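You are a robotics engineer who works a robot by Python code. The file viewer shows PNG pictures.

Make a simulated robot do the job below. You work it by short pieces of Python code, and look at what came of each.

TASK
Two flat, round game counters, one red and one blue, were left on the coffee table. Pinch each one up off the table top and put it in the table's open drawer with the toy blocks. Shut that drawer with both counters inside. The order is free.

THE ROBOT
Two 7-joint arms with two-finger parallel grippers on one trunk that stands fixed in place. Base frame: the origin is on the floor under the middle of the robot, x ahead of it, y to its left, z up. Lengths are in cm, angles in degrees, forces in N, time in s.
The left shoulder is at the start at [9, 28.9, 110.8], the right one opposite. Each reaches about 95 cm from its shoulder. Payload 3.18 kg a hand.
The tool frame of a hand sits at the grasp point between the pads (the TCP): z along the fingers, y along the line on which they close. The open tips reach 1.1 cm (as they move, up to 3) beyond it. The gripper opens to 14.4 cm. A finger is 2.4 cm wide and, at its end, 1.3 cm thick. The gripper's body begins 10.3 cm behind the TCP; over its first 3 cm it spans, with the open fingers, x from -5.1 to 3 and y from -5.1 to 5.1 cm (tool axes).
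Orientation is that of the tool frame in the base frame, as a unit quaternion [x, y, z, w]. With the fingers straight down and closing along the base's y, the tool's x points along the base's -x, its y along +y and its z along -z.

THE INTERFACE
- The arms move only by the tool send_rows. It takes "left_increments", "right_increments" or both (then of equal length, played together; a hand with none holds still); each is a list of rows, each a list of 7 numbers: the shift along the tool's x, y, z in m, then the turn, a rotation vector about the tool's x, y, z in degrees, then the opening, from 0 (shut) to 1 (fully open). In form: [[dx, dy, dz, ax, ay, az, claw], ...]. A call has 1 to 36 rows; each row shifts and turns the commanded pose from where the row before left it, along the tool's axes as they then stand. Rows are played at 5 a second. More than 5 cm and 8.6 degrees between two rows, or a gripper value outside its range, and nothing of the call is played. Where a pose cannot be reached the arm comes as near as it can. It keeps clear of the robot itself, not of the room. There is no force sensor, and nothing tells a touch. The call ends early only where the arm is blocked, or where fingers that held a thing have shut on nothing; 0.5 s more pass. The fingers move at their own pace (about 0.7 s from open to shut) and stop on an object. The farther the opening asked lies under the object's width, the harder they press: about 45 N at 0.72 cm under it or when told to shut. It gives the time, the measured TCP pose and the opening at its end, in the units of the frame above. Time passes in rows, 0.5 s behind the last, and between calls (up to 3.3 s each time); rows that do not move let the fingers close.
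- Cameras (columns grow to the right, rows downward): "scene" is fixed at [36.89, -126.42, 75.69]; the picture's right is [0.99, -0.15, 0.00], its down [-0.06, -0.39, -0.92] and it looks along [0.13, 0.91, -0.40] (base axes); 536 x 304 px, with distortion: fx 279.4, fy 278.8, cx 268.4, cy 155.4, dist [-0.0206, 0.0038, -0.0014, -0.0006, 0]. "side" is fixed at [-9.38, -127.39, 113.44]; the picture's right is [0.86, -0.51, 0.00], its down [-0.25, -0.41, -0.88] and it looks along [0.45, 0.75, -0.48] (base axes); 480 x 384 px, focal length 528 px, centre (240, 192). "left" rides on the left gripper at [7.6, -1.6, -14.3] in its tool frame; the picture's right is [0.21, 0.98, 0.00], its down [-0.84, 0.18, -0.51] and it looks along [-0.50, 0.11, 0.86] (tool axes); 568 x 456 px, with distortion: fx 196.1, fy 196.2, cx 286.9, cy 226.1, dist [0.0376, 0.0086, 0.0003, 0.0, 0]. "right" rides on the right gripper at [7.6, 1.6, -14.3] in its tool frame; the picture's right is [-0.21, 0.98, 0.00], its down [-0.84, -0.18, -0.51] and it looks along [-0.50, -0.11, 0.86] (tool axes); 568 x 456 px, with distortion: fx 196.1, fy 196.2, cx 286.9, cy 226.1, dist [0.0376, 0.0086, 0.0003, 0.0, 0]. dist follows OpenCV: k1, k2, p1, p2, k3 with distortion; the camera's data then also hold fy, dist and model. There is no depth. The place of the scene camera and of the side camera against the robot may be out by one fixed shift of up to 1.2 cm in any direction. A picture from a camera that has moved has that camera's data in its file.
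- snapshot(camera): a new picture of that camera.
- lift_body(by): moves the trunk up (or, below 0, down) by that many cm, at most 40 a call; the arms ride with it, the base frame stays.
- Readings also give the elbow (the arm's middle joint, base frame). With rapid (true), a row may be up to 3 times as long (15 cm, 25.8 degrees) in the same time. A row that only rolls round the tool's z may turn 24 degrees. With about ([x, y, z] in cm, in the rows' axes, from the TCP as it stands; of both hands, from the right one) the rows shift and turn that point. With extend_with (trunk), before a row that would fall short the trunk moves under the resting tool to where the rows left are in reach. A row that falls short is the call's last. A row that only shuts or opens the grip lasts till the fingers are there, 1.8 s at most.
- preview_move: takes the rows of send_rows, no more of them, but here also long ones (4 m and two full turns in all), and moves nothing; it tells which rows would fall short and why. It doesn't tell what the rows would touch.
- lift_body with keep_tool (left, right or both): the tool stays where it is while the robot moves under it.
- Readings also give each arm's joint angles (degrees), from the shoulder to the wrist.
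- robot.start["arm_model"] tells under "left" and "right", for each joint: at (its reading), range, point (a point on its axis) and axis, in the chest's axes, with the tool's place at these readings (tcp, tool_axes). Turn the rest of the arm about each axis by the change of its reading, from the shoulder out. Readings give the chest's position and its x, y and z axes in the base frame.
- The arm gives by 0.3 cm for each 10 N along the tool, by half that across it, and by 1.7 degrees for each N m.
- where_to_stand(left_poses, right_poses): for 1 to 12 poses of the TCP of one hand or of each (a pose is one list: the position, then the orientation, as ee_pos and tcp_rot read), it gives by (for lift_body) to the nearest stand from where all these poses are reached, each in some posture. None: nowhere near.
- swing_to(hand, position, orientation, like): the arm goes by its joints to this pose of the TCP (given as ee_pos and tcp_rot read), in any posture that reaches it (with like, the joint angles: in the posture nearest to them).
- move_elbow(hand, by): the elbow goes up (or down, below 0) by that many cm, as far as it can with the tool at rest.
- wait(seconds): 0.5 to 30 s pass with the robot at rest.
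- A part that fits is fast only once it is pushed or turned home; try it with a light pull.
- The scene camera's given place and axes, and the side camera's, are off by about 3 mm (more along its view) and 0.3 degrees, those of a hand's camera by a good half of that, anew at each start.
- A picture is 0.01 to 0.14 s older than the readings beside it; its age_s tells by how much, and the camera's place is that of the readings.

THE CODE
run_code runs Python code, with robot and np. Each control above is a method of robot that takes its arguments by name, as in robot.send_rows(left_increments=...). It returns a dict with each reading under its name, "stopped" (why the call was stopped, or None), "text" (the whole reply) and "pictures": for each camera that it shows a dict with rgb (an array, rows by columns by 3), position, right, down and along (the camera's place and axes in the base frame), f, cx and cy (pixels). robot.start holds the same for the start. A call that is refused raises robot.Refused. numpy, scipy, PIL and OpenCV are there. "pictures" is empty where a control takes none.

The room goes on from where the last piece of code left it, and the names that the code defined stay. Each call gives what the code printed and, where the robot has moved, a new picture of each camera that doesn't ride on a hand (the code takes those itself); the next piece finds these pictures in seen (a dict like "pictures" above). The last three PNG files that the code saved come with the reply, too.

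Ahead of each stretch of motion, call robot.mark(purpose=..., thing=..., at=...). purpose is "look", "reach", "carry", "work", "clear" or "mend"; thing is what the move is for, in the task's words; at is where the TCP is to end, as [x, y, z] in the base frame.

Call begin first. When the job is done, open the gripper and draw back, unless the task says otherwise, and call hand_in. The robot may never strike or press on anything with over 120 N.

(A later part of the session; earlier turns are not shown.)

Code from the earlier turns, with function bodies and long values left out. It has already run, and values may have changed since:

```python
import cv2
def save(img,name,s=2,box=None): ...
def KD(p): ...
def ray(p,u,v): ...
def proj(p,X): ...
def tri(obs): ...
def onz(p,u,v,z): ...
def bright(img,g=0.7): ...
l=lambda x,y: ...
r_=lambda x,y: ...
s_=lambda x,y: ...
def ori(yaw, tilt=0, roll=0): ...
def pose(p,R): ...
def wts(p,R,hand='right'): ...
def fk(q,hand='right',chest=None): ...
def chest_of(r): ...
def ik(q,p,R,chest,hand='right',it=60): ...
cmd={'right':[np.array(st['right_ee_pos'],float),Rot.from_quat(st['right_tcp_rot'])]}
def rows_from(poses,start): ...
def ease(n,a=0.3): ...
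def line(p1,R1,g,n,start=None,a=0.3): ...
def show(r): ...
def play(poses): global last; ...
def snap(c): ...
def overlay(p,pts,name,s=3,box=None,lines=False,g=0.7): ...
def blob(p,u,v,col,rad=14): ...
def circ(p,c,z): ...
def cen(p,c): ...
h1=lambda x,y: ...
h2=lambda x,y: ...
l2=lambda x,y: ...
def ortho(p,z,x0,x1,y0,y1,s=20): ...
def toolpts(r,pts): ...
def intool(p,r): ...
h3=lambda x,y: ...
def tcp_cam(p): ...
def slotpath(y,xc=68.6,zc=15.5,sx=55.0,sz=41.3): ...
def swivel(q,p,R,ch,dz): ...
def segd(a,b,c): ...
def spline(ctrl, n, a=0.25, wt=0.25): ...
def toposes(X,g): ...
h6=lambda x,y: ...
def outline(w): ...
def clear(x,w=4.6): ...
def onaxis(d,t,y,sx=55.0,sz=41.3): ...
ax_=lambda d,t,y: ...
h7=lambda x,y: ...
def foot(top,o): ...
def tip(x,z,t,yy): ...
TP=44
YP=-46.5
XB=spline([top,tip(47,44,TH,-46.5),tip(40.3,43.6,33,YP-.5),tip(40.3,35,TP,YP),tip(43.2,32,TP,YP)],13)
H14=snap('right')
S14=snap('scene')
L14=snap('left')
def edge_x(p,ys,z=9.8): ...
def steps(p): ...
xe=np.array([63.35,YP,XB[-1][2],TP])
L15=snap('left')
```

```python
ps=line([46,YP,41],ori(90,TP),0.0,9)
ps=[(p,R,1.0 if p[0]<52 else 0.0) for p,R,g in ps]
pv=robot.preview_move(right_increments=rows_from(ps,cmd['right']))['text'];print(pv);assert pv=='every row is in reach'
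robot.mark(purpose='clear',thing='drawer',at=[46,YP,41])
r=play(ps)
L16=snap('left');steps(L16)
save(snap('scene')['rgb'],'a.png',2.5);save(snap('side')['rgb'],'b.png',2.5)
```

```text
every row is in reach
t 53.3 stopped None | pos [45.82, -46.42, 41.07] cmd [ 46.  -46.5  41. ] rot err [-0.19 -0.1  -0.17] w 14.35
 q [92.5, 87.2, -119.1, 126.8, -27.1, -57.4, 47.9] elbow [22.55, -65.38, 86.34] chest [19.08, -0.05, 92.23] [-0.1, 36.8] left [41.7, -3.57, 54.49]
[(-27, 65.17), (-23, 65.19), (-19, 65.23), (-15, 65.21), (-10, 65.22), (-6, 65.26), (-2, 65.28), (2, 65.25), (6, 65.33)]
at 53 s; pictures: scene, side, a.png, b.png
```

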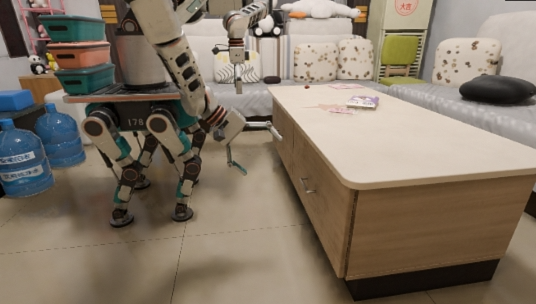

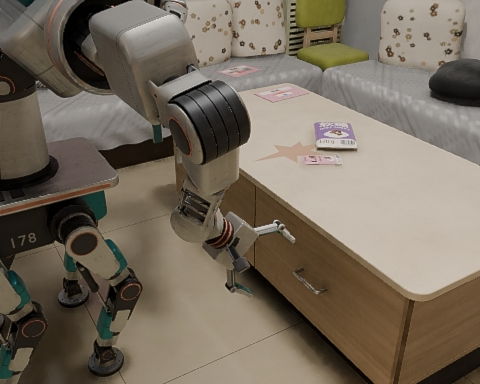

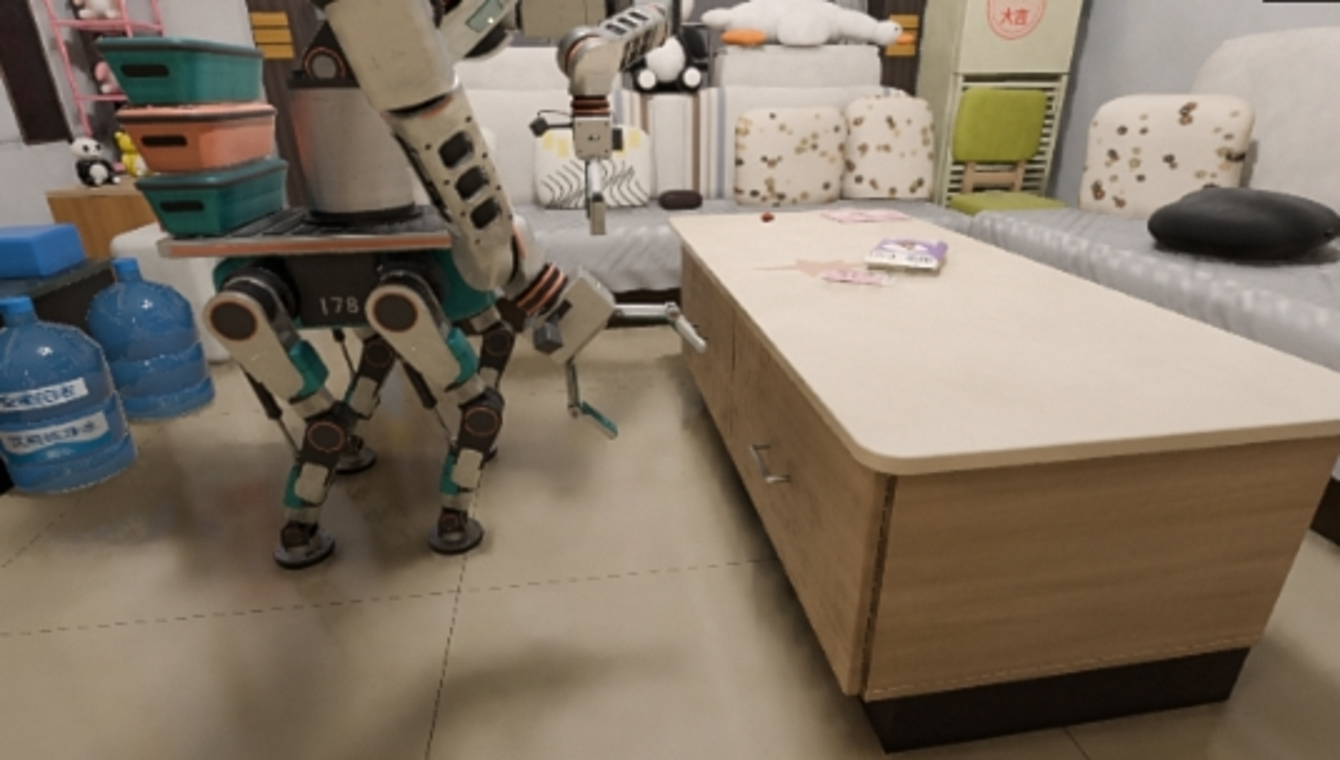

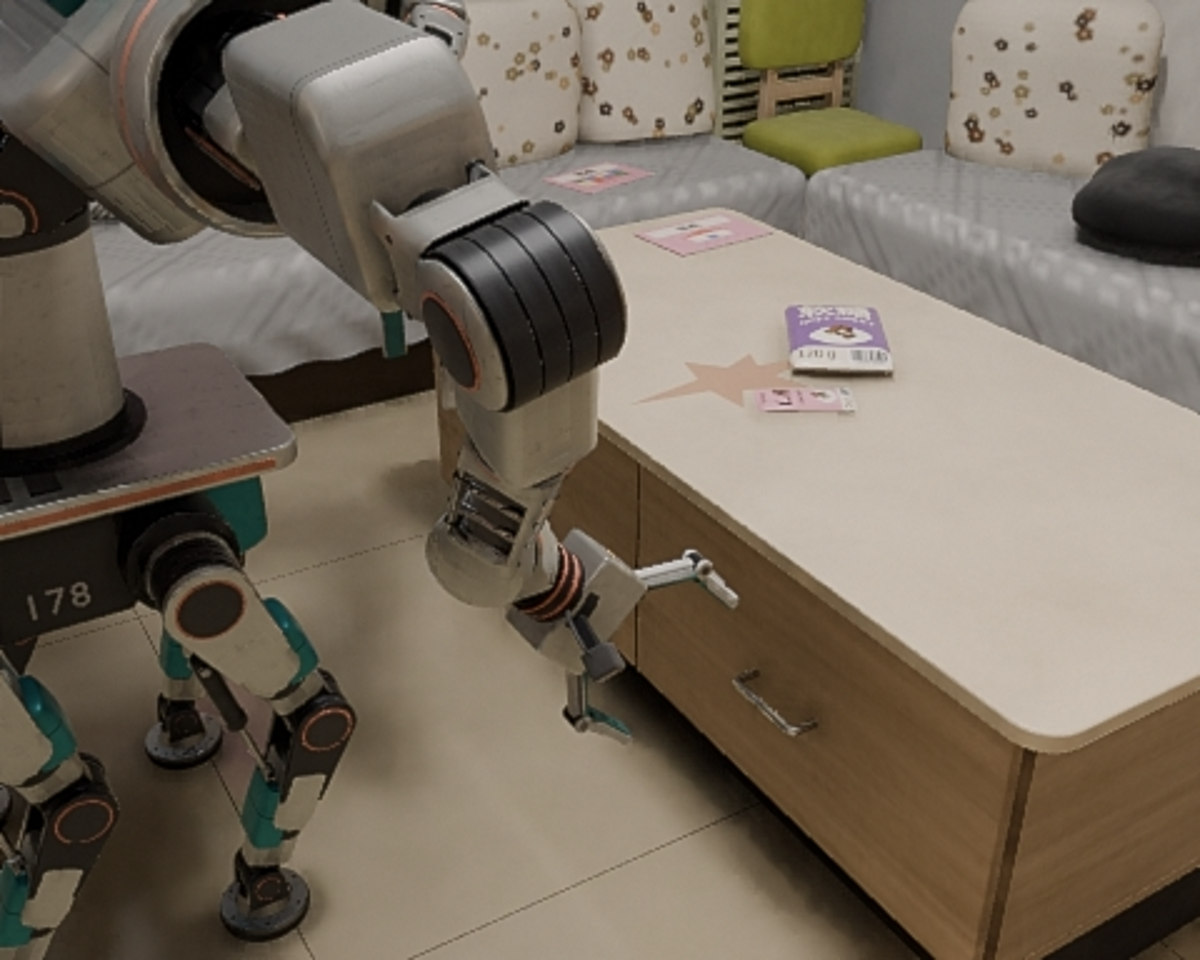

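Request:
hand_in()

```text
Handed in.
```

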